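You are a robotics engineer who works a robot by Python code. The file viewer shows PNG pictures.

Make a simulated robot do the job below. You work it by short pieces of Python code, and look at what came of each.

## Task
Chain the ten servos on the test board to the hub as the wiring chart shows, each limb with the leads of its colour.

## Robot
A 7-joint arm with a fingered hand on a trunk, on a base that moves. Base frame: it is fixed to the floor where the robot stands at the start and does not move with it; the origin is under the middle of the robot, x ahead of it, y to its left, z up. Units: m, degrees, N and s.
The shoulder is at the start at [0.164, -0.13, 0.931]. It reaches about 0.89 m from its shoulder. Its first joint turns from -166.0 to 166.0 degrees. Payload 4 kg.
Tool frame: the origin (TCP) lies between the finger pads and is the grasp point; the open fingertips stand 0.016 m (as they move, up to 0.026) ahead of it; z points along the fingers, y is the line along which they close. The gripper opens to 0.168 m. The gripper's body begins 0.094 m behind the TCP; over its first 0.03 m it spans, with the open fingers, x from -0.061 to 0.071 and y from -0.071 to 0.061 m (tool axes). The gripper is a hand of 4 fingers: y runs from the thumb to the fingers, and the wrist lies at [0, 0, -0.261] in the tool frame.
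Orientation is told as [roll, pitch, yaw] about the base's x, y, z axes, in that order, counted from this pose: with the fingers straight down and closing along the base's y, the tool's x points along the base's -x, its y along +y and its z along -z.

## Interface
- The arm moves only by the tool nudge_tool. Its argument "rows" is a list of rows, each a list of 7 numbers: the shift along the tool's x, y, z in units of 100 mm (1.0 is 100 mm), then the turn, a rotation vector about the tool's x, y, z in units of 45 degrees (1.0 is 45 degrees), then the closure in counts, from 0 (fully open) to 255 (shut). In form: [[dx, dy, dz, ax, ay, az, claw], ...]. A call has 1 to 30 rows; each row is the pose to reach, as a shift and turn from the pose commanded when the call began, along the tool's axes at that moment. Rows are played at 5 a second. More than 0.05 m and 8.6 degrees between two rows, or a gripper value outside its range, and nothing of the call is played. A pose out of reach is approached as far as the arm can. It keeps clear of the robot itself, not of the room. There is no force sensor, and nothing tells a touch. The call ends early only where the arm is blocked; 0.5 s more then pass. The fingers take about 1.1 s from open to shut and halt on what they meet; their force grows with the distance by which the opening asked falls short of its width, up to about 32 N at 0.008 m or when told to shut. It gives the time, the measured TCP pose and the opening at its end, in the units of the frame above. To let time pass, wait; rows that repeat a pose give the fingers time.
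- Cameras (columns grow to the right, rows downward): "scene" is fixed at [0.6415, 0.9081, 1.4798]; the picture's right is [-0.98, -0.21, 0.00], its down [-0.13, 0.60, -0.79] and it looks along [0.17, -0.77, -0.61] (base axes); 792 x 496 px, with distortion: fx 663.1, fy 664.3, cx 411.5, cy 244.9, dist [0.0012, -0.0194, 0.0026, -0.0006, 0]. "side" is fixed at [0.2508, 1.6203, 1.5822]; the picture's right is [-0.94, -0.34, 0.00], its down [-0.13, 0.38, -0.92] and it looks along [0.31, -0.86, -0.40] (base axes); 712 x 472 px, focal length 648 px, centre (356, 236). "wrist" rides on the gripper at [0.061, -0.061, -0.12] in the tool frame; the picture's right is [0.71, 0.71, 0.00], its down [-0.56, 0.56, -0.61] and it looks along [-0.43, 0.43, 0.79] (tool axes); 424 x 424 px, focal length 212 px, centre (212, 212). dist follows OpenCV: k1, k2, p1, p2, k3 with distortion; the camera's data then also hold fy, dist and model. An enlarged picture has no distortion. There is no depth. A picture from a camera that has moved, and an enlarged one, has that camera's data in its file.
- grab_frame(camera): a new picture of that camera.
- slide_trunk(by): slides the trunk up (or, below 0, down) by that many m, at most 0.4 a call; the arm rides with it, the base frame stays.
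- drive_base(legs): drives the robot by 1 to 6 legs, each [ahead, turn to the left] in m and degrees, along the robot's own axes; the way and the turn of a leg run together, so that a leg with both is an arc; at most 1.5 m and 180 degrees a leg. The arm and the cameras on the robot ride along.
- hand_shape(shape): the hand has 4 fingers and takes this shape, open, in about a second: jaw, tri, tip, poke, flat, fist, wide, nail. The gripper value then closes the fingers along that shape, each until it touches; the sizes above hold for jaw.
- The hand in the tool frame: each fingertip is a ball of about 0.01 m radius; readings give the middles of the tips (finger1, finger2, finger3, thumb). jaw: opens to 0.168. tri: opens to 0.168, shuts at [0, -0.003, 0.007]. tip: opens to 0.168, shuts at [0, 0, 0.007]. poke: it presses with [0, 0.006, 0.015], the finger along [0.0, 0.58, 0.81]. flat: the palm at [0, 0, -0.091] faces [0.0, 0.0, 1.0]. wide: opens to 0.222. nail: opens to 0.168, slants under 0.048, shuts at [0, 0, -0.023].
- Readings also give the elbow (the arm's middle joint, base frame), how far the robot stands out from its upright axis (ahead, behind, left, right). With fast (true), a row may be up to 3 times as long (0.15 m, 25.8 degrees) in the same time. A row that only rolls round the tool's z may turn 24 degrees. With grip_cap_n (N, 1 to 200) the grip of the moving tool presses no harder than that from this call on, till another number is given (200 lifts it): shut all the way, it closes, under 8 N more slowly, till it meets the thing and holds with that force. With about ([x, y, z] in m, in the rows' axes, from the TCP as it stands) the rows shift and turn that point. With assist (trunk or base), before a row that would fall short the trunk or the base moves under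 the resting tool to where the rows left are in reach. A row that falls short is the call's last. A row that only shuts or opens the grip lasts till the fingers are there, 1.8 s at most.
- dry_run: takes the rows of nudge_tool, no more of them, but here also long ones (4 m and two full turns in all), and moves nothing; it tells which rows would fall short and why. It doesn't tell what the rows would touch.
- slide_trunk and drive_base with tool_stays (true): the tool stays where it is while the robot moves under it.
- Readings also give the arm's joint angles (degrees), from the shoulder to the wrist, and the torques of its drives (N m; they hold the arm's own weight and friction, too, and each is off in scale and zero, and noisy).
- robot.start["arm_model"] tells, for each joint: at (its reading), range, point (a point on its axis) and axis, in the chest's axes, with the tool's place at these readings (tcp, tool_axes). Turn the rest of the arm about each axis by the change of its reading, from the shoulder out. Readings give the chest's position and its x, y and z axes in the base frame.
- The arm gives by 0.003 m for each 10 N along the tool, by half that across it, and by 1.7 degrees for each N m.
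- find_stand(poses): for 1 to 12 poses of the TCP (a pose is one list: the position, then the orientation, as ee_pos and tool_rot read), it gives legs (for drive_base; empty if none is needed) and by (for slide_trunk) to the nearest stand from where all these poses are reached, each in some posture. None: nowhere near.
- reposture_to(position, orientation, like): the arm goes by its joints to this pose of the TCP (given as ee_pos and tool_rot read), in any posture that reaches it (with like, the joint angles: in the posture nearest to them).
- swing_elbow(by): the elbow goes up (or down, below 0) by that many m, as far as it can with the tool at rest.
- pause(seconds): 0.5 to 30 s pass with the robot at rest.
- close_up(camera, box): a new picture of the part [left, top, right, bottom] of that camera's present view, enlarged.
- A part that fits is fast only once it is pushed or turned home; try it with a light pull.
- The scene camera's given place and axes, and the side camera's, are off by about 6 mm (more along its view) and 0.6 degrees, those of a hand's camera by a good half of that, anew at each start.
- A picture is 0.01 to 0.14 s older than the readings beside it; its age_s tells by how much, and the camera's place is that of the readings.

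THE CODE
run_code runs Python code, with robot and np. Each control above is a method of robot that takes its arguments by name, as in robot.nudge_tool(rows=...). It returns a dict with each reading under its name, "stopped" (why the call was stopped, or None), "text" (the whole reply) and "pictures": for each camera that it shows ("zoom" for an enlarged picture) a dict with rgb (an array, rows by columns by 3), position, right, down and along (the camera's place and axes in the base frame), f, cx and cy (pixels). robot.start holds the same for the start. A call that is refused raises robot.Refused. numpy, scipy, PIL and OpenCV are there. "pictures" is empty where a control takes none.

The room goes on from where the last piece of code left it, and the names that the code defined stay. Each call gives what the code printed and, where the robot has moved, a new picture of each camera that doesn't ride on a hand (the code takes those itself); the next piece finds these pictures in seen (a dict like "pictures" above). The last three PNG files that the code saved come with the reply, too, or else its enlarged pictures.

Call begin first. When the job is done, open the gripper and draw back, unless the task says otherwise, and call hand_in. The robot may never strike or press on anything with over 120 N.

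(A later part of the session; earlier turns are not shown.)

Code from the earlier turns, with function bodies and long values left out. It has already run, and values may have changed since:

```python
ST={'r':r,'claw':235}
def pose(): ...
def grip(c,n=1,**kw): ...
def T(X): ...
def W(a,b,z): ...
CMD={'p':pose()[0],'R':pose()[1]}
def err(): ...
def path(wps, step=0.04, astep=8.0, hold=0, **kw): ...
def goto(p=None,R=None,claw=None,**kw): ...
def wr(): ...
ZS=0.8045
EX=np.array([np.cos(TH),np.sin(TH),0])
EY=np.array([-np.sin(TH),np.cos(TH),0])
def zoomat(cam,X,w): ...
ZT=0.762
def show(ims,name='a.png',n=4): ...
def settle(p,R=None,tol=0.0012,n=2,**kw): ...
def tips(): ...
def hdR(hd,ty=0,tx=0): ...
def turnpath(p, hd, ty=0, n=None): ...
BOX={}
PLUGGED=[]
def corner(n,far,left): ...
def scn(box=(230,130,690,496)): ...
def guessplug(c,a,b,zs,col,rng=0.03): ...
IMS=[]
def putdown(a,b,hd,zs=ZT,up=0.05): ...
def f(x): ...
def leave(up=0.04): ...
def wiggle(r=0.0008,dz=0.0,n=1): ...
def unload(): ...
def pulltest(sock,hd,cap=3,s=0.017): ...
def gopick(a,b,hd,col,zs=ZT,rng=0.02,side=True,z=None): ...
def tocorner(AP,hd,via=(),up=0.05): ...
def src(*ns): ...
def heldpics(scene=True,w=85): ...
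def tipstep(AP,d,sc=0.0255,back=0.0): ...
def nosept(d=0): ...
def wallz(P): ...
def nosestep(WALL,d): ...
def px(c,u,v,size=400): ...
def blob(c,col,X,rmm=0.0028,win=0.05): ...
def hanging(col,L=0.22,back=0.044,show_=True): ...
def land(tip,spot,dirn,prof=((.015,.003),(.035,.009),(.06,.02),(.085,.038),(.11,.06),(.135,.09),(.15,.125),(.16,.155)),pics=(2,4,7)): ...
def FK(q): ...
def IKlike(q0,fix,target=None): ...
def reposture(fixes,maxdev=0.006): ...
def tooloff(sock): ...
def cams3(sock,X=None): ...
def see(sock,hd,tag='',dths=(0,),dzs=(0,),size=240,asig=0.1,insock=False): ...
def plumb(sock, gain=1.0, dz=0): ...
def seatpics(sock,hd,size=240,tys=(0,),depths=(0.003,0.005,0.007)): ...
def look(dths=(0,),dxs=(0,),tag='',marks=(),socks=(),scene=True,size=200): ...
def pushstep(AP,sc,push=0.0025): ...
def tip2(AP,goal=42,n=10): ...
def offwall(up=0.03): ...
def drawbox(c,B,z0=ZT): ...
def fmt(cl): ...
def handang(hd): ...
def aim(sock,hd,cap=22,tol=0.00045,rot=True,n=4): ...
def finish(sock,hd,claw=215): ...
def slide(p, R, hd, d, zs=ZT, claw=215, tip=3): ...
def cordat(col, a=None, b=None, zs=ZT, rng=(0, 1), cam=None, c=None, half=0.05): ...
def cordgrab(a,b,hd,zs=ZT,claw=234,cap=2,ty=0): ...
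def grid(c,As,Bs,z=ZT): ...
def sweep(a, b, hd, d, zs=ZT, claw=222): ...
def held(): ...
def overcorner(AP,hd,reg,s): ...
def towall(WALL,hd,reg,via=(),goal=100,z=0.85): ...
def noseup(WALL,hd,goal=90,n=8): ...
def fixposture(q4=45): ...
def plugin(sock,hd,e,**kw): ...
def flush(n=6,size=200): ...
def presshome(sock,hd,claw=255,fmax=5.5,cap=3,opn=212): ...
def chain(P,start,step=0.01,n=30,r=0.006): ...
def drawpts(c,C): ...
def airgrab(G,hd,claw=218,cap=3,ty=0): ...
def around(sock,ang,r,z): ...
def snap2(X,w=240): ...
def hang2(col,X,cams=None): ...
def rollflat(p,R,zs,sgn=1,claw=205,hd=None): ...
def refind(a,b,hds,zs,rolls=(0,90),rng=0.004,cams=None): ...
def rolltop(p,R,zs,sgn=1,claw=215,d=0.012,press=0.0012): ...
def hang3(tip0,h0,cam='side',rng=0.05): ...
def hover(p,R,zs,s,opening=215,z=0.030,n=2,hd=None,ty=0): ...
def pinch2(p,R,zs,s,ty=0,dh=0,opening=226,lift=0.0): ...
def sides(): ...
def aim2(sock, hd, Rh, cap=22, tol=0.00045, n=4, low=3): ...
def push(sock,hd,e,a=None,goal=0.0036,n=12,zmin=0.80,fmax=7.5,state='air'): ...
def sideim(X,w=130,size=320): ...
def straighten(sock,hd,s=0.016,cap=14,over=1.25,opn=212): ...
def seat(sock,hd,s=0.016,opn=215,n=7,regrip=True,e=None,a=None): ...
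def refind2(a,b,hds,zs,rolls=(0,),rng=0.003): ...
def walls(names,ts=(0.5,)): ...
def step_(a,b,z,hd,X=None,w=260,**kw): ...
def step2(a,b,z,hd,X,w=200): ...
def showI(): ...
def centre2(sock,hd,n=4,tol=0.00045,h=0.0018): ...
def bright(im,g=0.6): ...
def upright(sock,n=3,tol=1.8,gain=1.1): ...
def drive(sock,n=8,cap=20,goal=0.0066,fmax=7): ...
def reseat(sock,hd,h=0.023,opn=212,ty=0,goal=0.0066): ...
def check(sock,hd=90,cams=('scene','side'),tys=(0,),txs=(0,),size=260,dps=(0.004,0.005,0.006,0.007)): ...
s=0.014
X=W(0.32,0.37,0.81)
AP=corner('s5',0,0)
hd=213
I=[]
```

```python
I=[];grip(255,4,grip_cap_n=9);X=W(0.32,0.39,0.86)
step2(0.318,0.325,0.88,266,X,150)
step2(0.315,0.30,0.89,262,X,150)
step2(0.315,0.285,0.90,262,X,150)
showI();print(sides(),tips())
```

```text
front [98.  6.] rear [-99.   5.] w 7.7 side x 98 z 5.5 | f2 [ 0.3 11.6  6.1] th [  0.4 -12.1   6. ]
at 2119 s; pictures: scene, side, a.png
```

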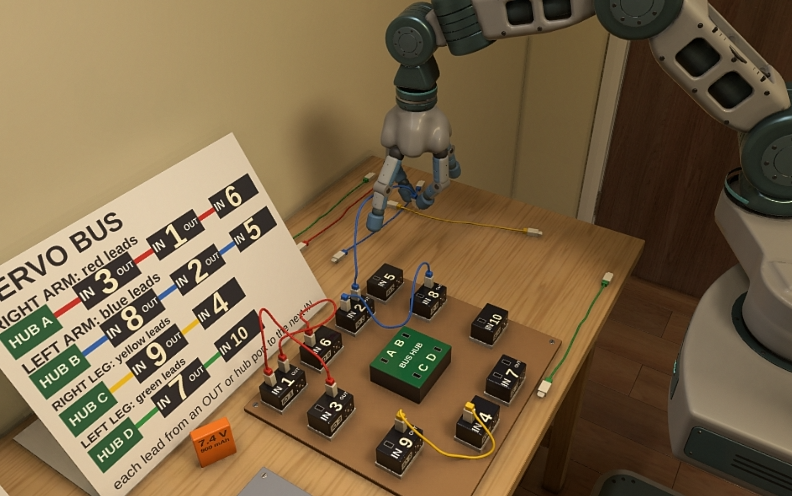

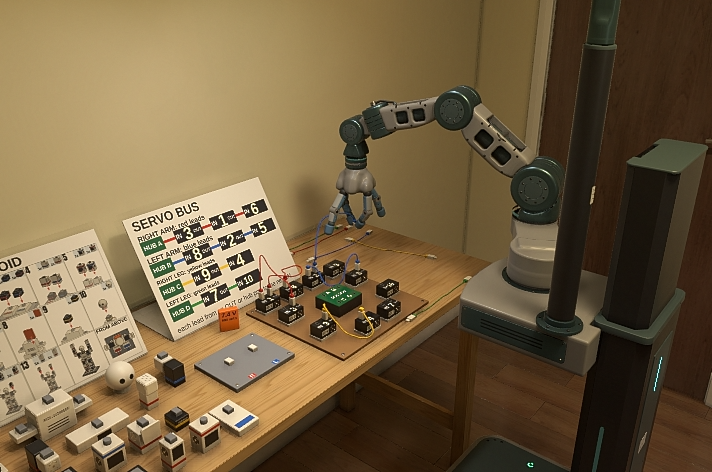

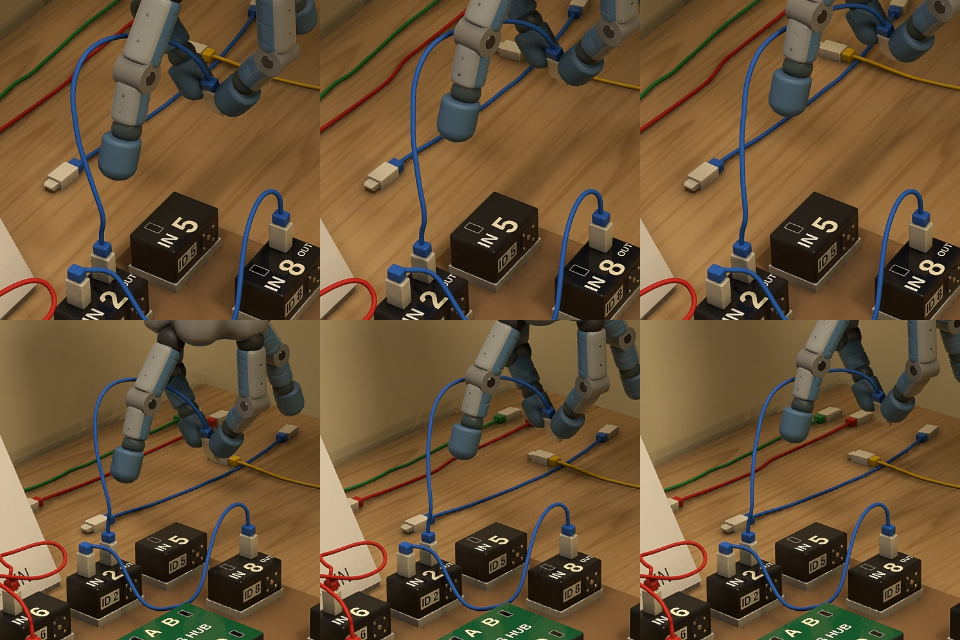

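```python
I=[];sock,hd='5i',270;Rg=hdR(270,-17);ST['hd']=270
def go2(a,b,z,R=None,w=150):
    goto(W(a,b,z),R,step=0.008,astep=4,hold=1);I.append(snap2(X,w*1.4));held()
try:
    go2(0.28,0.33,0.90,Rg)
    go2(0.283,0.395,0.895)
    go2(0.324,0.395,0.885)
    go2(0.324,0.393,0.862)
finally: show([i[0] for i in I]+[i[1] for i in I],'b.png',n=len(I))
print(ST['r']['joint angles'])
IMS.clear();e,a=see(sock,hd,dths=(0,-8,8));flush(1,260)
```

```text
[55.2, -65.9, 52.6, 67.4, -28.7, 53.1, -144.4]
 tip [ 1.2  2.7 31. ] ang [-0.6  0.1  1.3] | piv 73 s 15.8 off 1.1 [66, 91, 75] errz 0.3 w 7.7
at 2127 s; pictures: scene, side, b.png, a.png
```

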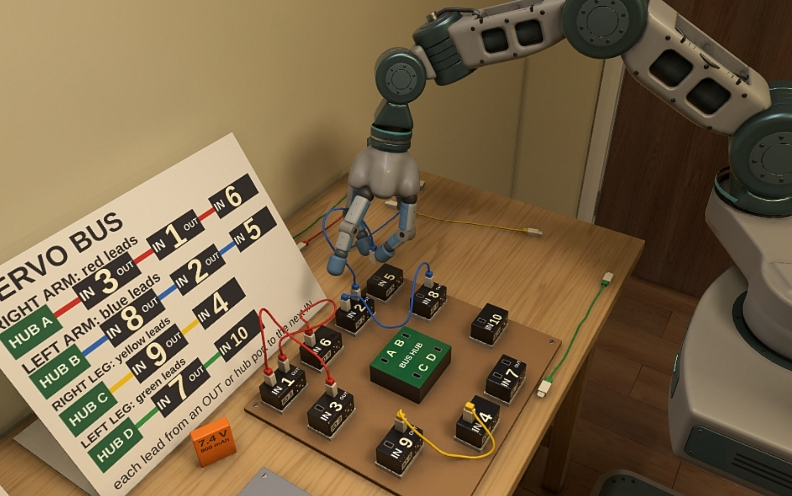

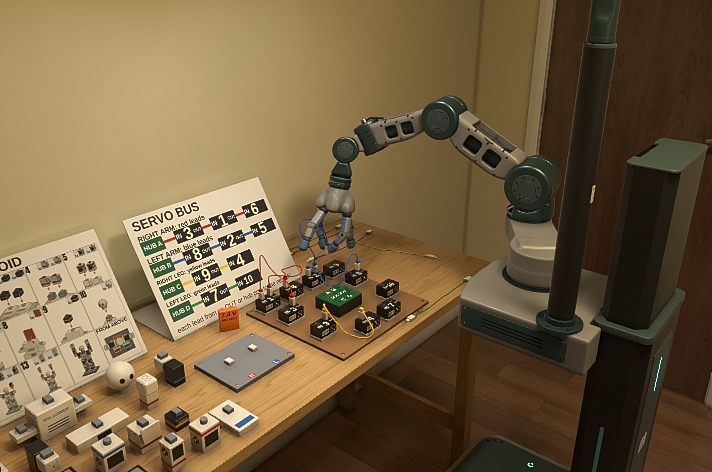

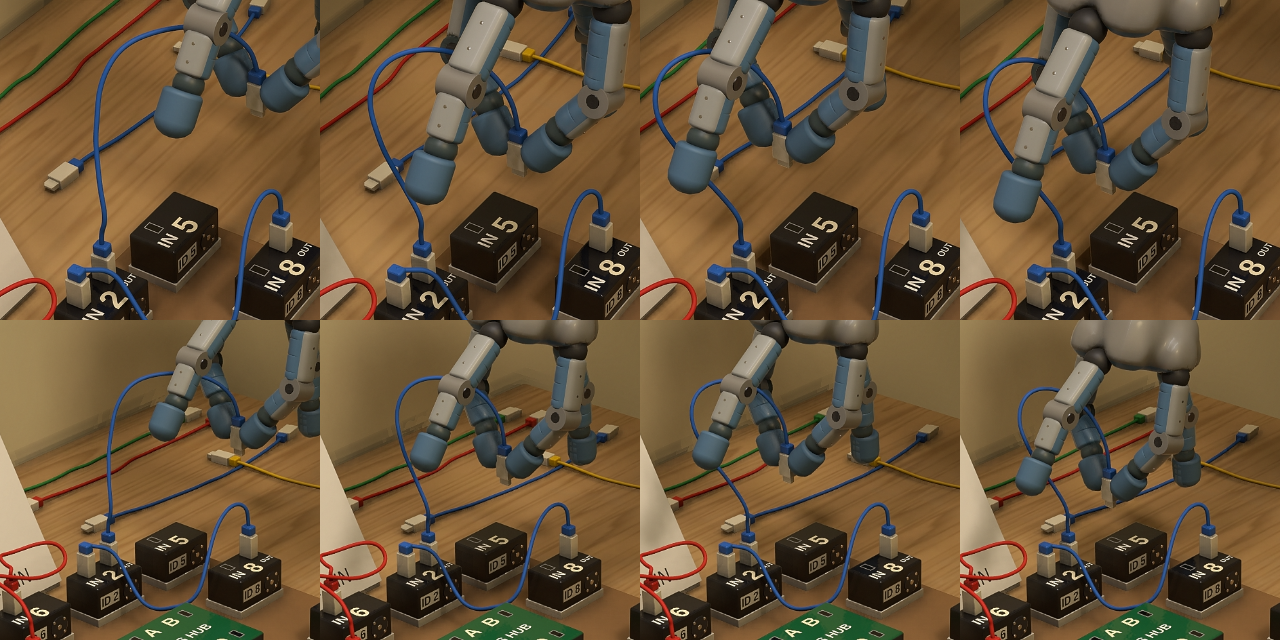

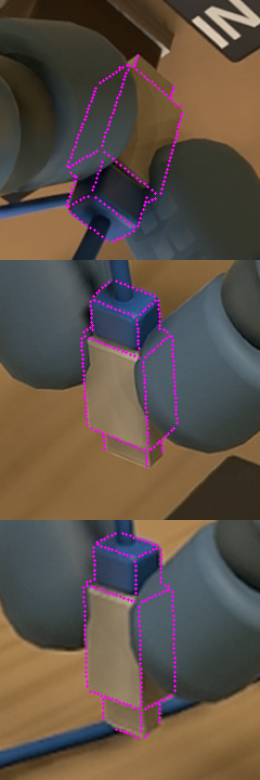

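```python
try:
    e,a=aim(sock,hd)
    show(snap2(W(0.324,0.45,0.84),170),'b.png')
    e,a=push(sock,hd,e,a,n=10)
finally: flush(8)
```

```text
10mm tip [0.3 0.9 9.8] ang [ 0.2 -0.5  1.6] | piv 73 s 14.7 off 0.3 [56, 85, 80] errz 0.1 w 7.8 
4mm tip [-0.6 -0.3  4.2] ang [-0.2  0.3 -0.5] | piv 73 s 15.2 off 0.8 [54, 93, 86] errz -0.5 w 7.8 
ctr tip [-0.3 -0.4  1.4] ang [-0.   0.1 -0.7] | piv 73 s 14.3 off -0.0 [59, 82, 85] errz -0.1 w 7.8 
hand [ -0.5 -16.4  -1.5] clear at 4 mm deep {'rear': (5.4, 'plug2i'), 'pinch': (7.3, 's5'), 'front': (24.0, 'table')}
down tip [ 0.3  0.2 -0.5] ang [-0.   1.  -0.2] | piv 72 s 15.0 off 0.7 [60, 81, 71] errz 1.0 w 8.3 
push tip [ 0.4  0.1 -1.3] ang [ 0.4  1.1 -0.5] | piv 72 s 14.9 off 0.7 [61, 87, 76] errz 2.5 w 8.2 
push tip [ 0.6 -0.1 -2. ] ang [-0.  -0.8 -0.5] | piv 74 s 14.2 off 0.6 [57, 93, 68] errz 2.3 w 8.3 
push tip [ 0.3 -0.2 -2.6] ang [-0.3 -1.5 -0.7] | piv 75 s 13.4 off -0.0 [53, 79, 73] errz 3.8 w 8.4 
push tip [ 0.2  0.1 -3.4] ang [-1.3 -0.8 -0.8] | piv 74 s 14.3 off 0.8 [48, 82, 64] errz 4.2 w 8.4 
push tip [ 0.1  0.1 -6.4] ang [-1.1 -0.5 -1.3] | piv 74 s 14.2 off 0.5 [51, 83, 69] errz 2.7 w 8.4 
z 0.8240 front [98.  6.] rear [-97.   5.]
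at 2143 s; pictures: scene, side, b.png, a.png
```

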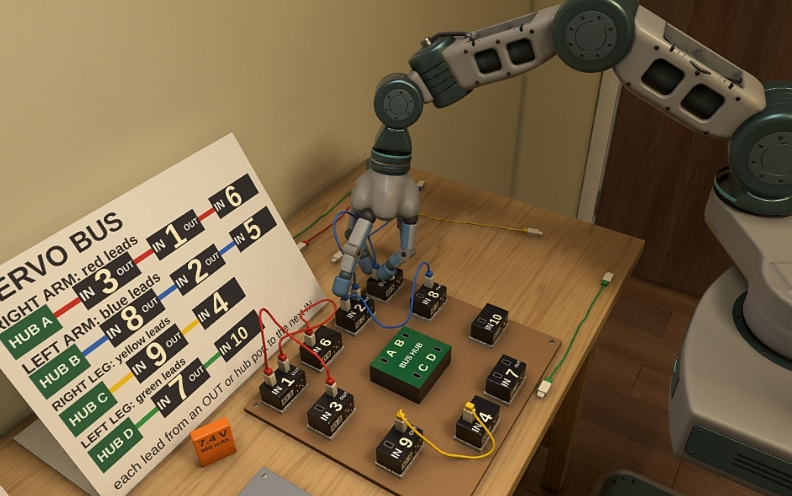

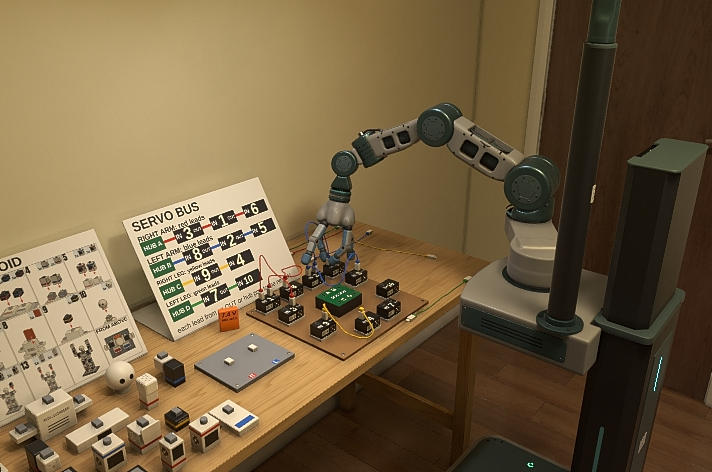

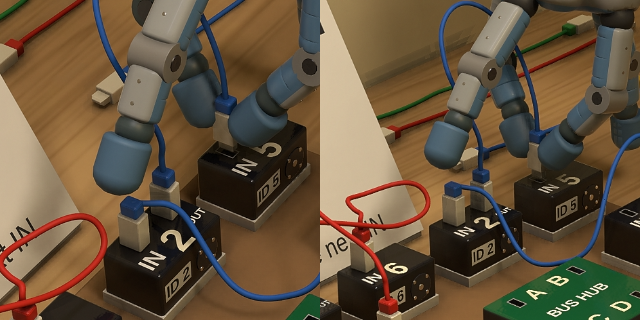

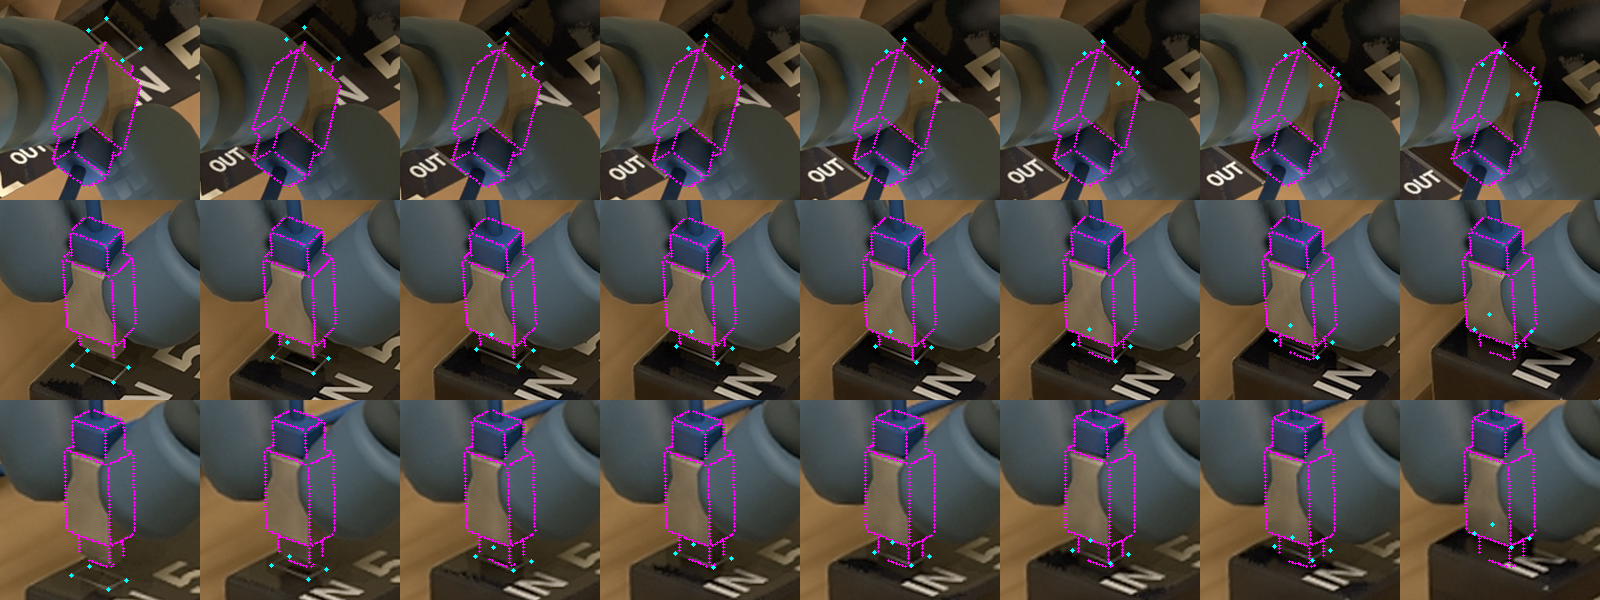

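```python
IMS.clear();seat(sock,hd,regrip=False,e=e,a=a);flush(3,240);print(PLUGGED)
I=[];X=W(0.33,0.42,0.87)
for dz in (0.03,0.035,0.04):
    goto(CMD['p']+[0,0,dz],claw=205,step=0.007,hold=1);I.append(snap2(X,220))
show([i[0] for i in I]+[i[1] for i in I],'b.png',n=len(I))
```

```text
seat tip [ 0.2 -0.1 -7. ] ang [-0.6  0.6 -0.8] | piv 73 s 13.4 off -0.2 [52, 75, 70] errz 3.3 w 8.4 
insock tip [-0.1  0.1 -6.9] ang [-0.3  0.  -2. ] | piv 73 s 19.7 off -0.0 y 1.0 [118, 133, 127]
DEPTH 6.9
['8o', '2i', '6i', '1o', '3o', '1i', '9o', '4i', '2o', '5i']
at 2153 s; pictures: scene, side, a.png, b.png
```

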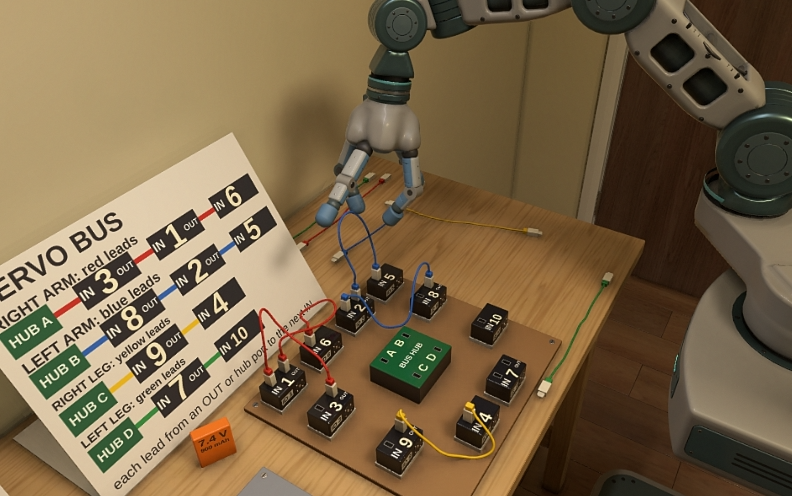

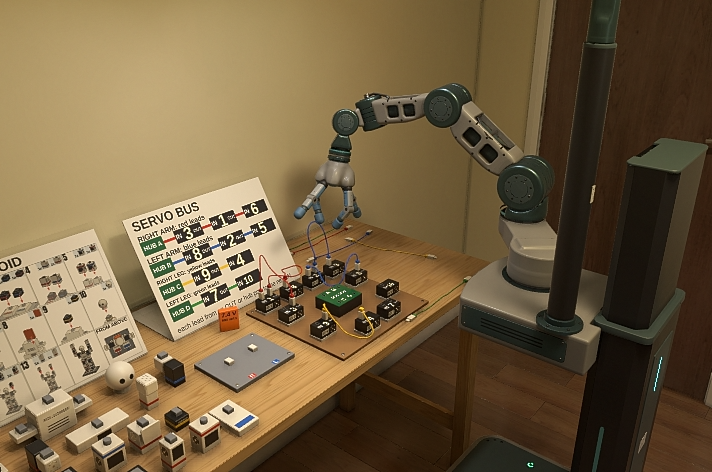

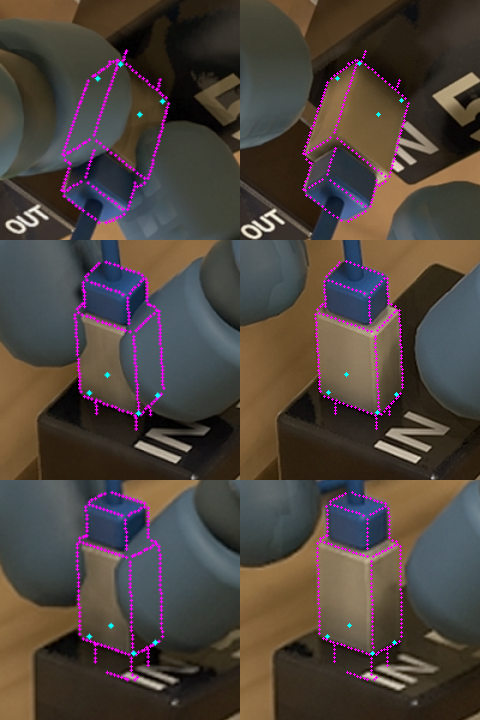

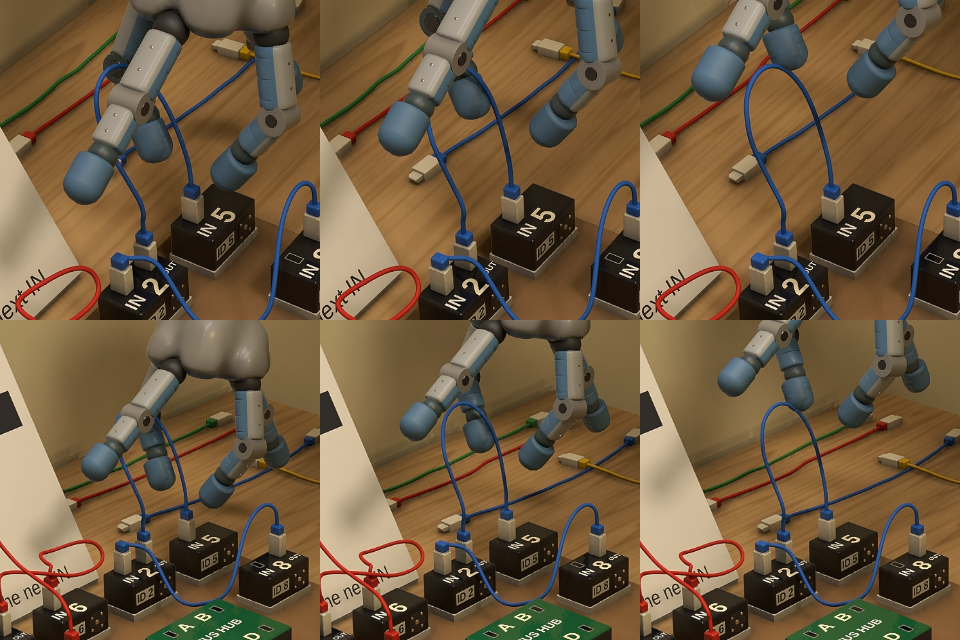

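```python
goto(CMD['p']+[0,0,0.04]);goto(W(0.30,0.22,0.98),hdR(250));ST['hd']=250
path(turnpath(W(0.36,0.16,0.90),190),hold=1);fixposture(35)
settle(W(0.43,0.16,0.83),hdR(186),claw=200,tol=0.002,step=0.02);ST['hd']=186
settle(W(0.442,0.156,ZT+0.04),hdR(186),claw=210,step=0.01,grip_cap_n=1)
p,R,ims=refind(0.445,0.156,(0,10),ZT,rolls=(0,));show(ims,'b.png')
pinch2(p,R,ZT,0.012,dh=180,lift=0.012);I=[];X=W(0.35,0.15,0.77)
try:
    step2(0.405,0.16,ZT+0.030,190,X,170)
    step2(0.365,0.175,ZT+0.028,195,X,170)
    putdown(0.365,0.175,195);I.append(snap2(X,260))
finally: showI()
```

```text
centre [0.4466 0.1571 0.7651] heading 2.9 down -0.6 widthaxis az -87.1 el -0.2 [137, 90, 120]
{'rear': (15.8, 'table'), 'front': (15.8, 'table')}
pinch [-0.5  1.2  1.2  0.1  0.   0.1] 0.5 w 10.7 side x 123 z -11.5 | f2 [-0.3 15.2  6.9] th [  0.  -14.1   7.2]
at 2175 s; pictures: scene, side, b.png, a.png
```

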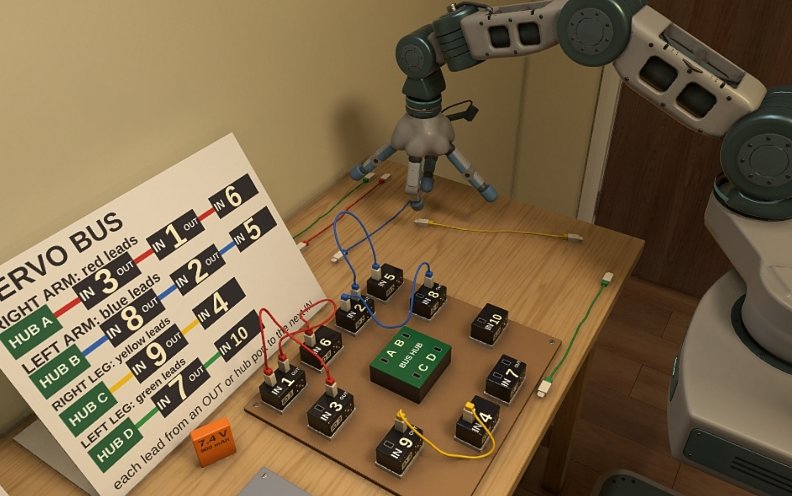

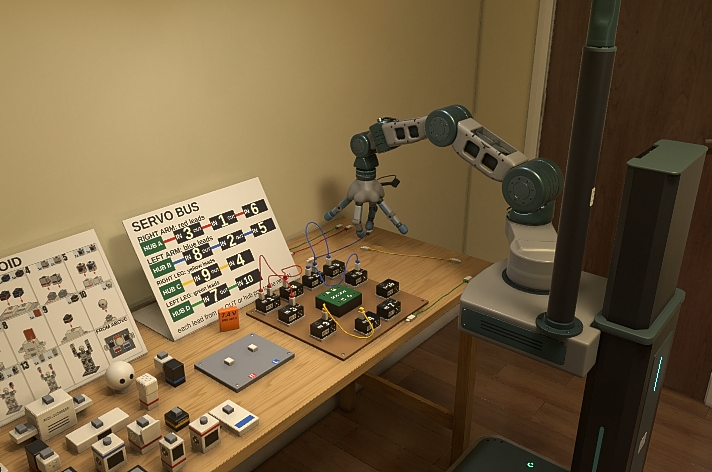

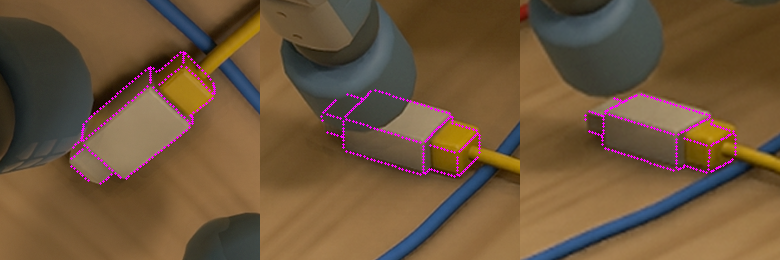

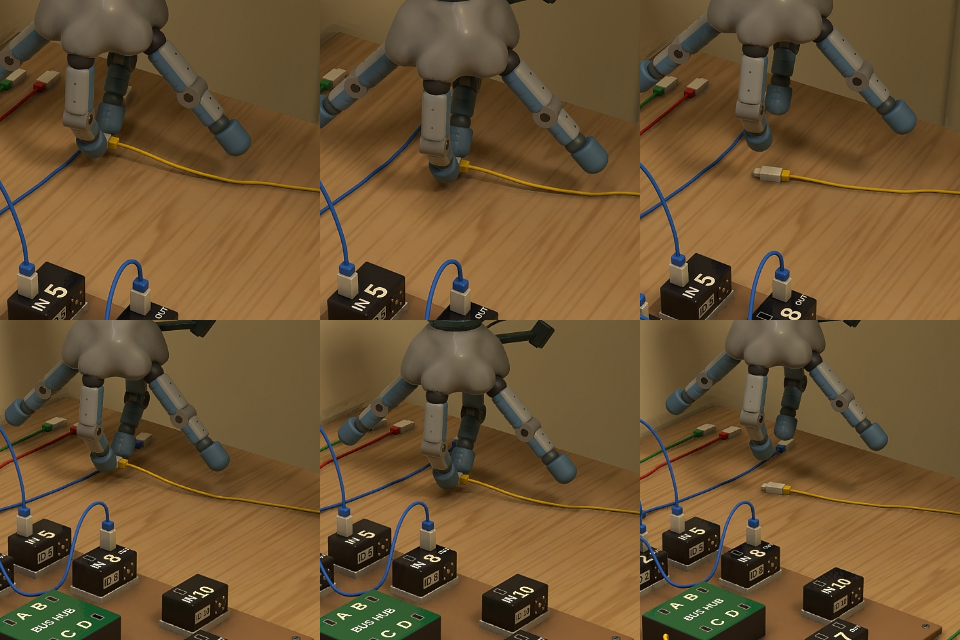

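```python
goto(CMD['p']+[0,0,0.03])
c_=scn();print(guessplug(zoomat('scene',W(0.115,0.07,0.766),160),0.115,0.07,ZT,'yellow',0.04))
v,a_,b_,h_=guessplug(zoomat('scene',W(0.115,0.07,0.766),160),0.115,0.07,ZT,'yellow',0.04)
p,R=gopick(a_,b_,h_%360,'yellow',side=False);print(ST['r']['joint angles'])
s=0.0145
pinch2(p,R,ZT,s,lift=0.012);I=[];X=W(0.2,0.25,0.79)
AP=corner('s10',0,1);hd=138
try:
    step2(0.11,0.14,0.795,180,X,240)
    step2(0.11,0.23,0.81,160,X,240)
    step2(0.105,0.32,0.835,145,X,240)
    IMS.clear();overcorner(AP,hd,'10i',s);I.append(snap2(X,330))
finally: show([i[0] for i in I]+[i[1] for i in I],'b.png',n=len(I))
try: tip2(AP)
finally: flush(8)
```

```text
(1.5545181035995483, 0.11139999999999999, 0.0792, -162)
guess 1.52 0.1098 0.0788 -162
centre [0.1092 0.0787 0.7649] heading -161.3 down -0.2 widthaxis az 108.7 el 2.5 [146, 126]
[94.6, -82.9, 31.8, 107.9, -0.1, 40.3, -119.5]
{'rear': (15.8, 'table'), 'front': (15.8, 'table')}
pinch [-0.1 -1.3  0.5  0.1 -0.   0.1] -1.3 w 12.1 side x 122 z -11.2 | f2 [ 0.4 15.   6. ] th [ -0.7 -15.    5.3]
over piv -2 s 13.9 off 7.8 lean -0 tw -1 y -0.1 [102, 120, 99] w 12.1  apex [-11.6  -0.3 -18.3]
push 17 piv 10 s 14.9 off 6.3 lean -0 tw -7 y 0.3 [99, 114, 123] w 12.0  apex [ -4.2   0.2 -16.8]
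push 18 piv 14 s 15.2 off 2.6 lean 0 tw -3 y 0.3 [87, 112, 117] w 11.0  apex [ -3.9   0.2 -17.3]
push 26 piv 21 s 15.2 off 1.9 lean 1 tw -2 y 0.3 [101, 117, 92] w 10.7  apex [ -3.3  -1.1 -26.6]
push 26 piv 37 s 15.0 off 1.3 lean 1 tw -2 y -0.3 [75, 97, 96] w 10.7  apex [ -3.5  -0.4 -24.6]
push 26 piv 54 s 15.2 off 1.5 lean -0 tw -2 y -0.5 [101, 92, 69] w 10.2  apex [ -3.8  -0.4 -24.8]
at 2208 s; pictures: scene, side, b.png, a.png
```

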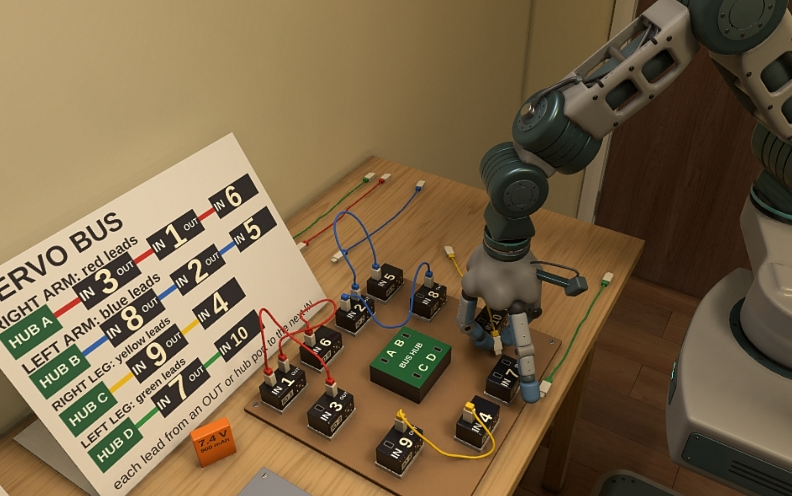

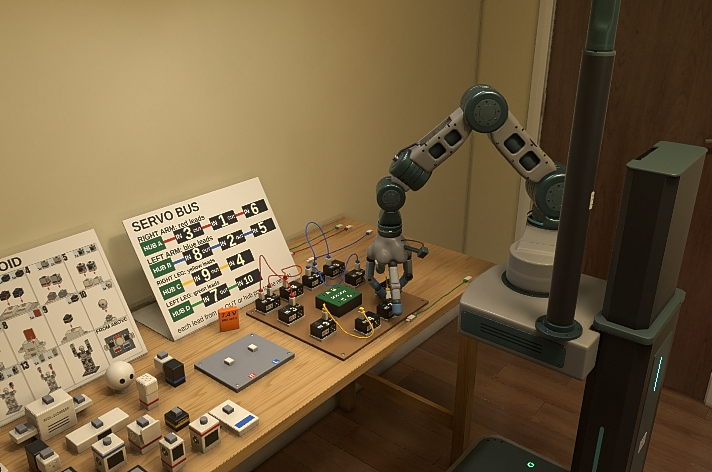

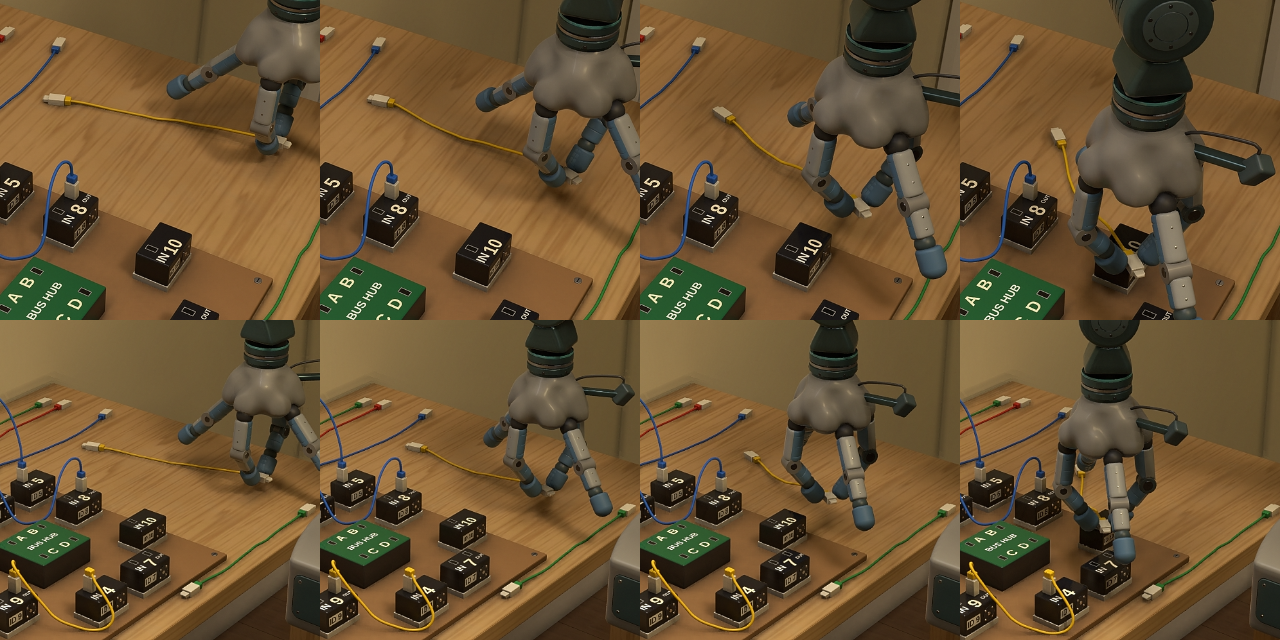

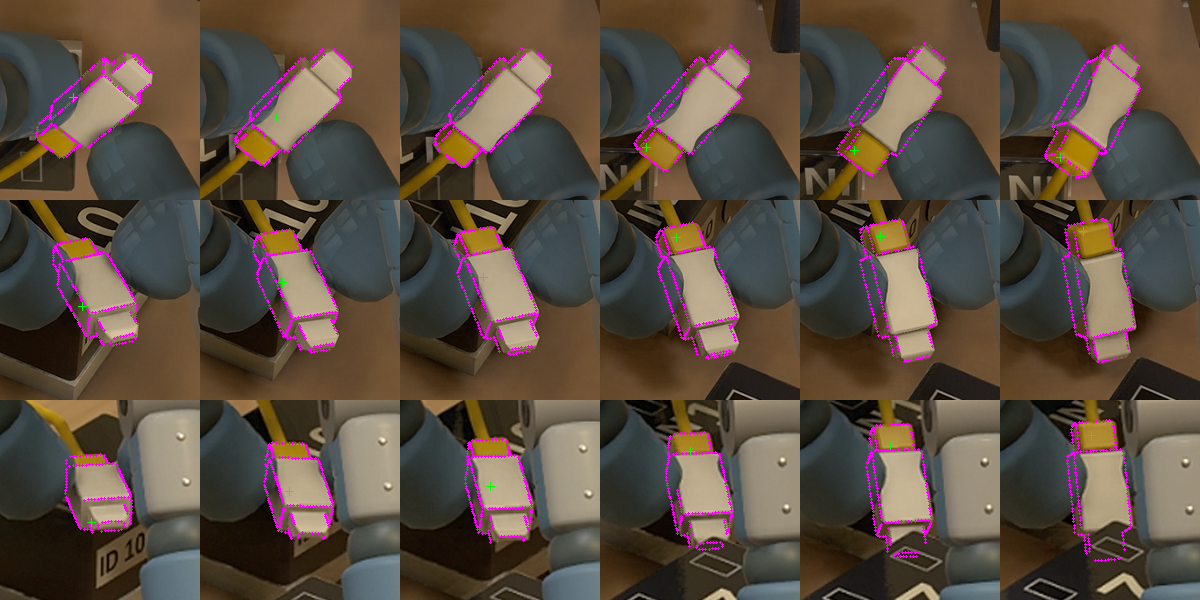

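```python
pushstep(AP,0.0255,0.003);leave(0.04)
WALL=W(0.18,BOX['hub'][2],ZS);hd=90
try: towall(WALL,hd,'D',via=((W(0.15,0.42,0.852),110),),goal=100)
finally: flush(8)
show(snap2(W(0.22,0.33,0.8),300),'b.png')
```

```text
push 26 piv 67 s 14.9 off 0.6 lean 0 tw -1 y -0.3 [100, 99, 38] w 10.1  apex [ -3.5   0.1 -26. ]
carried piv 56 s 14.1 off -0.3 lean -0 tw -1 y 0.1 [79, 90, 80] w 10.1  
wall piv 56 s 14.4 off 0.3 lean -0 tw -0 y -0.2 [79, 92, 81] w 10.1  
down piv 56 s 14.9 off 0.9 lean -0 tw 0 y -0.5 [88, 97, 80] w 10.1  
nose piv 75 s 13.5 off -0.2 lean 0 tw 2 y 0.4 [65, 95, 75] w 10.1  
     wall [ 7.1 -2.2 19.3] nose [ 7.4 -0.3 23. ]
nose piv 90 s 13.3 off 0.3 lean -1 tw 1 y 0.4 [62, 83, 68] w 10.1  
     wall [ 1.3 -2.1 21.8] nose [ 1.8 -0.7 24.1]
nose piv 99 s 12.8 off 0.4 lean -0 tw -0 y 0.7 [53, 79, 58] w 10.1  
     wall [-1.  -2.  21.5] nose [-0.9 -0.9 23.7]
after piv 88 s 13.2 off 0.3 lean -1 tw 1 y 0.4 [65, 85, 80] w 10.1
at 2220 s; pictures: scene, side, a.png, b.png
```

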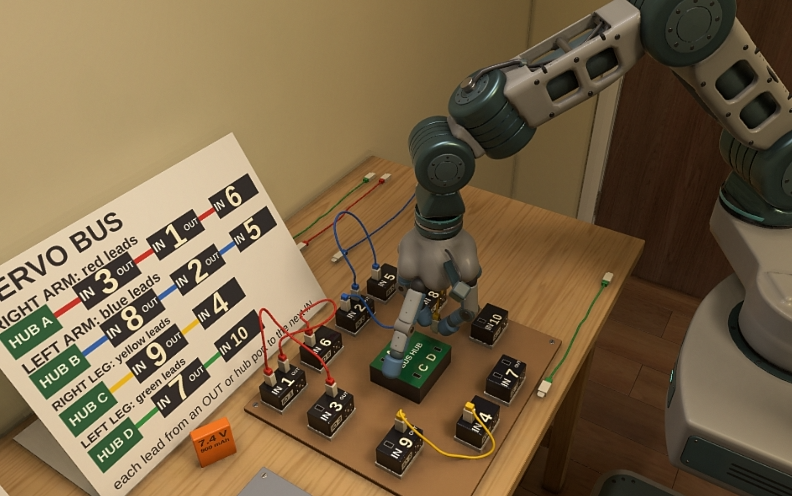

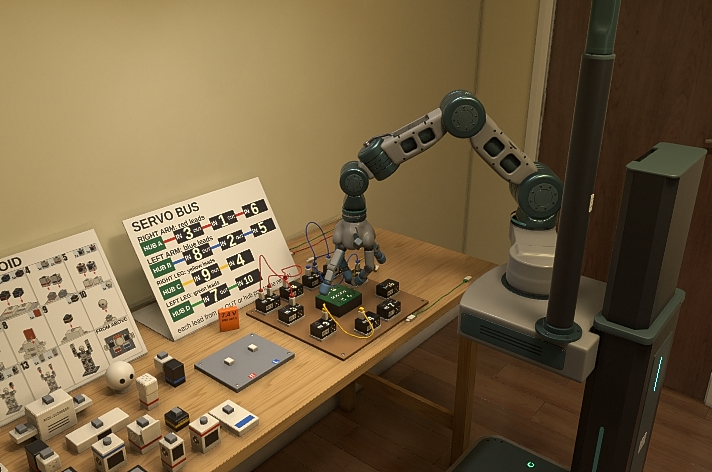

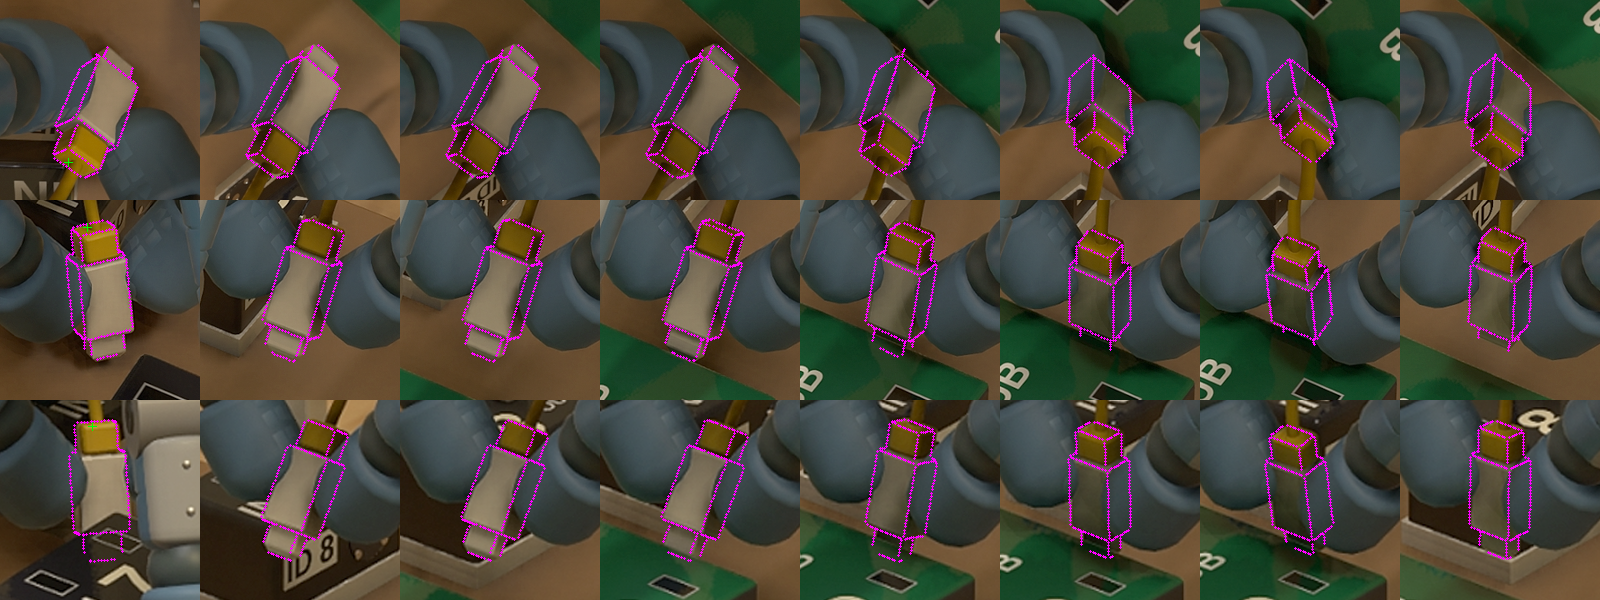

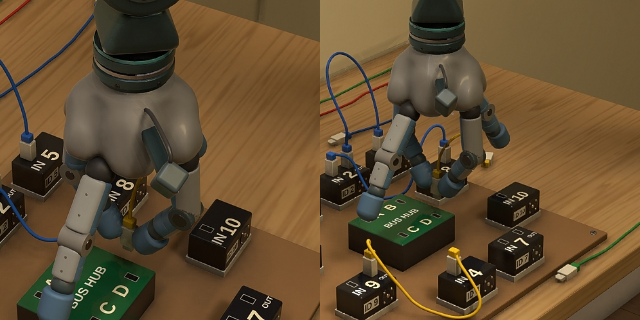

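```python
grip(255,3,grip_cap_n=8);I=[]
for w_ in [(0.18,0.43,0.90),(0.19,0.38,0.97),(0.205,0.33,1.02),(0.19,0.32,1.09)]:
    goto(W(*w_),step=0.012,hold=1);held()
    I+=snap2(W(0.22,0.33,0.88),330)[:1]
robot.pause(seconds=1.5)
show(I,'b.png')
tip,h=hanging('yellow',back=0.045);print(ST['r']['joint angles'])
```

```text
boot [0.2014 0.2783 0.8972] [0.0002 0.0002 0.0001] [np.float64(5.0), np.float64(4.8), np.float64(4.6)]
hang tip [0.2021 0.2775 0.8656] rel tool [-40.  11. 226.] thin axis heading 146 [144, 119]
[57.0, -81.1, 9.8, 81.6, 12.4, 88.5, 12.1]
at 2233 s; pictures: scene, side, b.png, a.png
```

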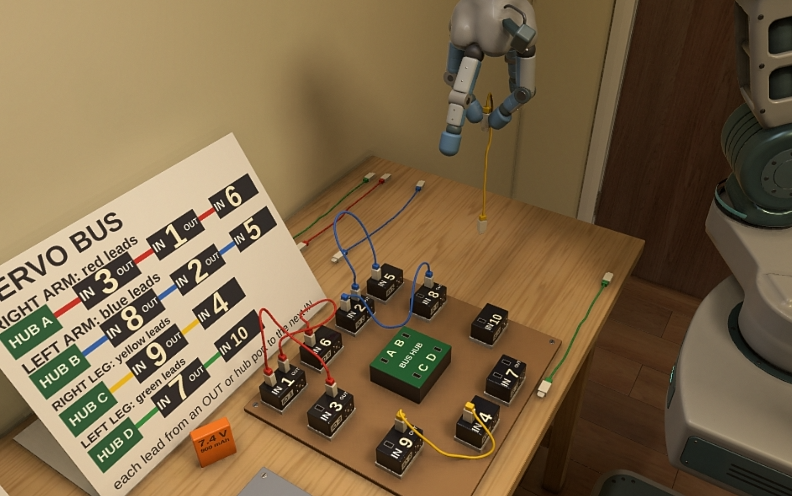

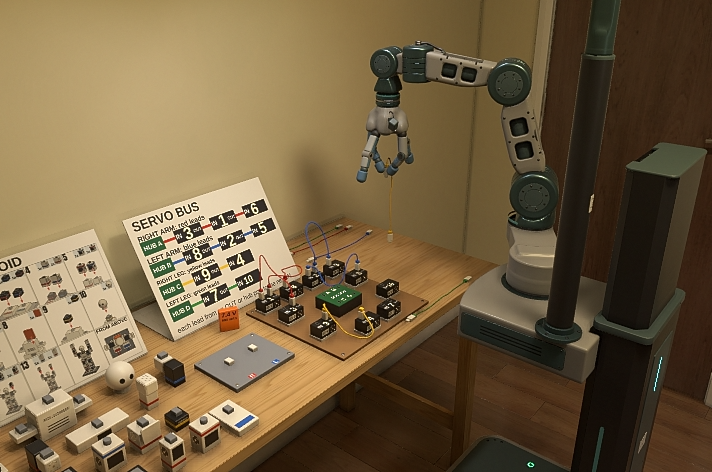

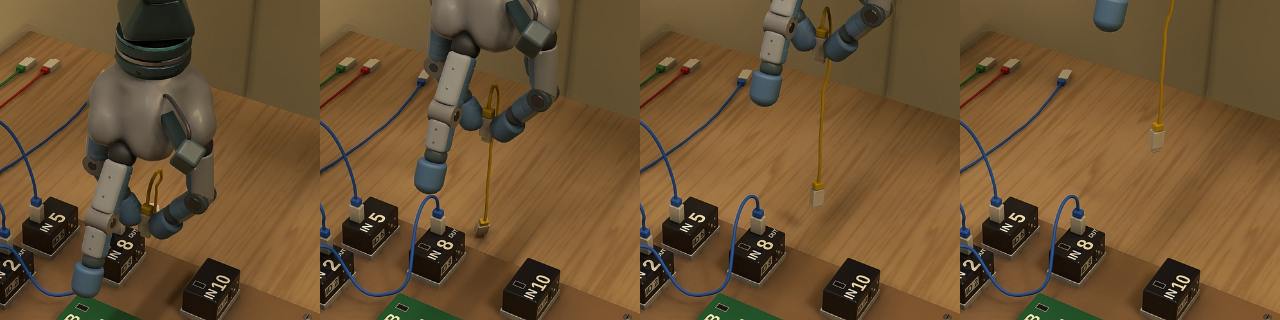

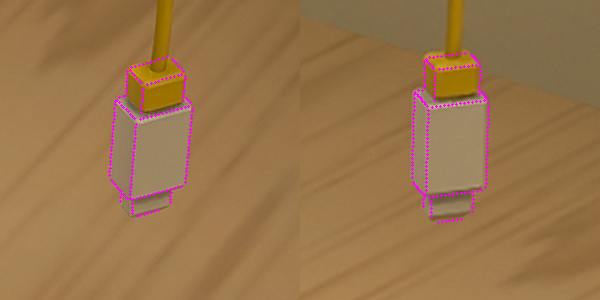

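```python
path(turnpath(W(0.17,0.44,1.09),135),step=0.012,astep=5);held()
path(turnpath(W(0.15,0.56,1.09),200),step=0.012,astep=5);held()
path(turnpath(W(0.17,0.68,1.085),270),step=0.012,astep=5);held()
goto(W(0.16,0.78,1.04),step=0.012,hold=2);robot.pause(seconds=2.5)
print(ST['r']['joint angles'],ST['r']['grip_width'],np.round(err(),1))
p,R=pose();X=p+R@[-0.04,0.01,0.195]
tip,h=hang2('yellow',X);print('rel tool',np.round(R.T@(tip-p)*1000))
```

```text
[-19.4, -37.4, 36.9, 51.7, -8.3, 91.4, -114.3] 0.0109 [ 3.5 -0.6  0.4  0.1  0.2  0.4]
boot [0.1526 0.8157 0.843 ] [0.0012 0.0012] [np.float64(4.3), np.float64(3.1)]
hang tip [0.1547 0.8144 0.8123] thin axis heading 156 [82, 138]
rel tool [-36.   9. 228.]
at 2249 s; pictures: scene, side, a.png
```

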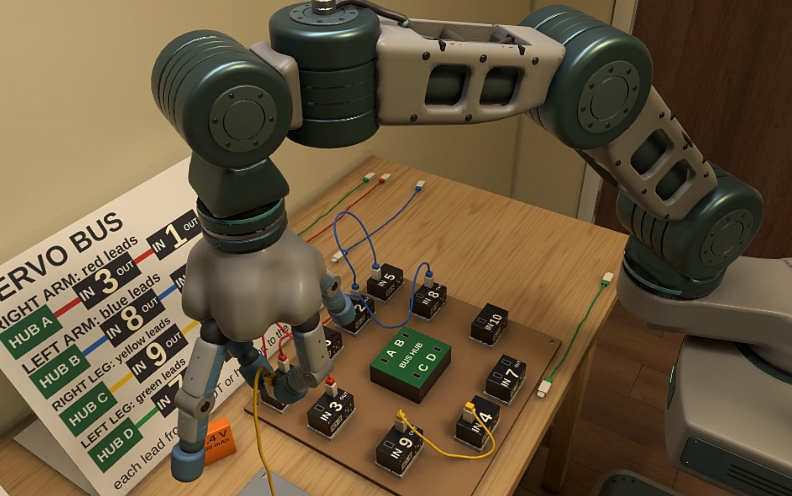

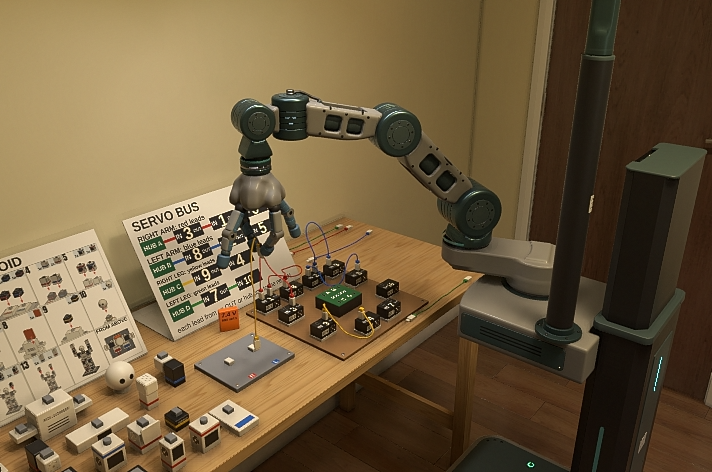

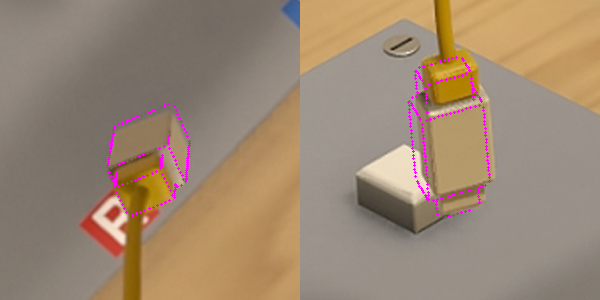

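```python
ZP=0.772;spot=W(0.143,0.818,ZP);I=[]
land(tip,spot,-40,prof=((.015,.003),(.035,.009)),pics=());I.append(sideim(spot+[0,0,0.01]))
u=np.cos(np.radians(-45))*EX+np.sin(np.radians(-45))*EY
goto(CMD['p']+u*0.022-[0,0,0.011],step=0.012);I.append(sideim(spot+[0,0,0.01]))
u=np.cos(np.radians(-60))*EX+np.sin(np.radians(-60))*EY
goto(CMD['p']+u*0.022-[0,0,0.02],step=0.012,hold=2);I.append(sideim(spot+[0,0,0.01]));held()
print(T(pose()[0]))
show(I,'a.png')
```

```text
[0.2023 0.7267 0.9596]
at 2257 s; pictures: scene, side, a.png
```

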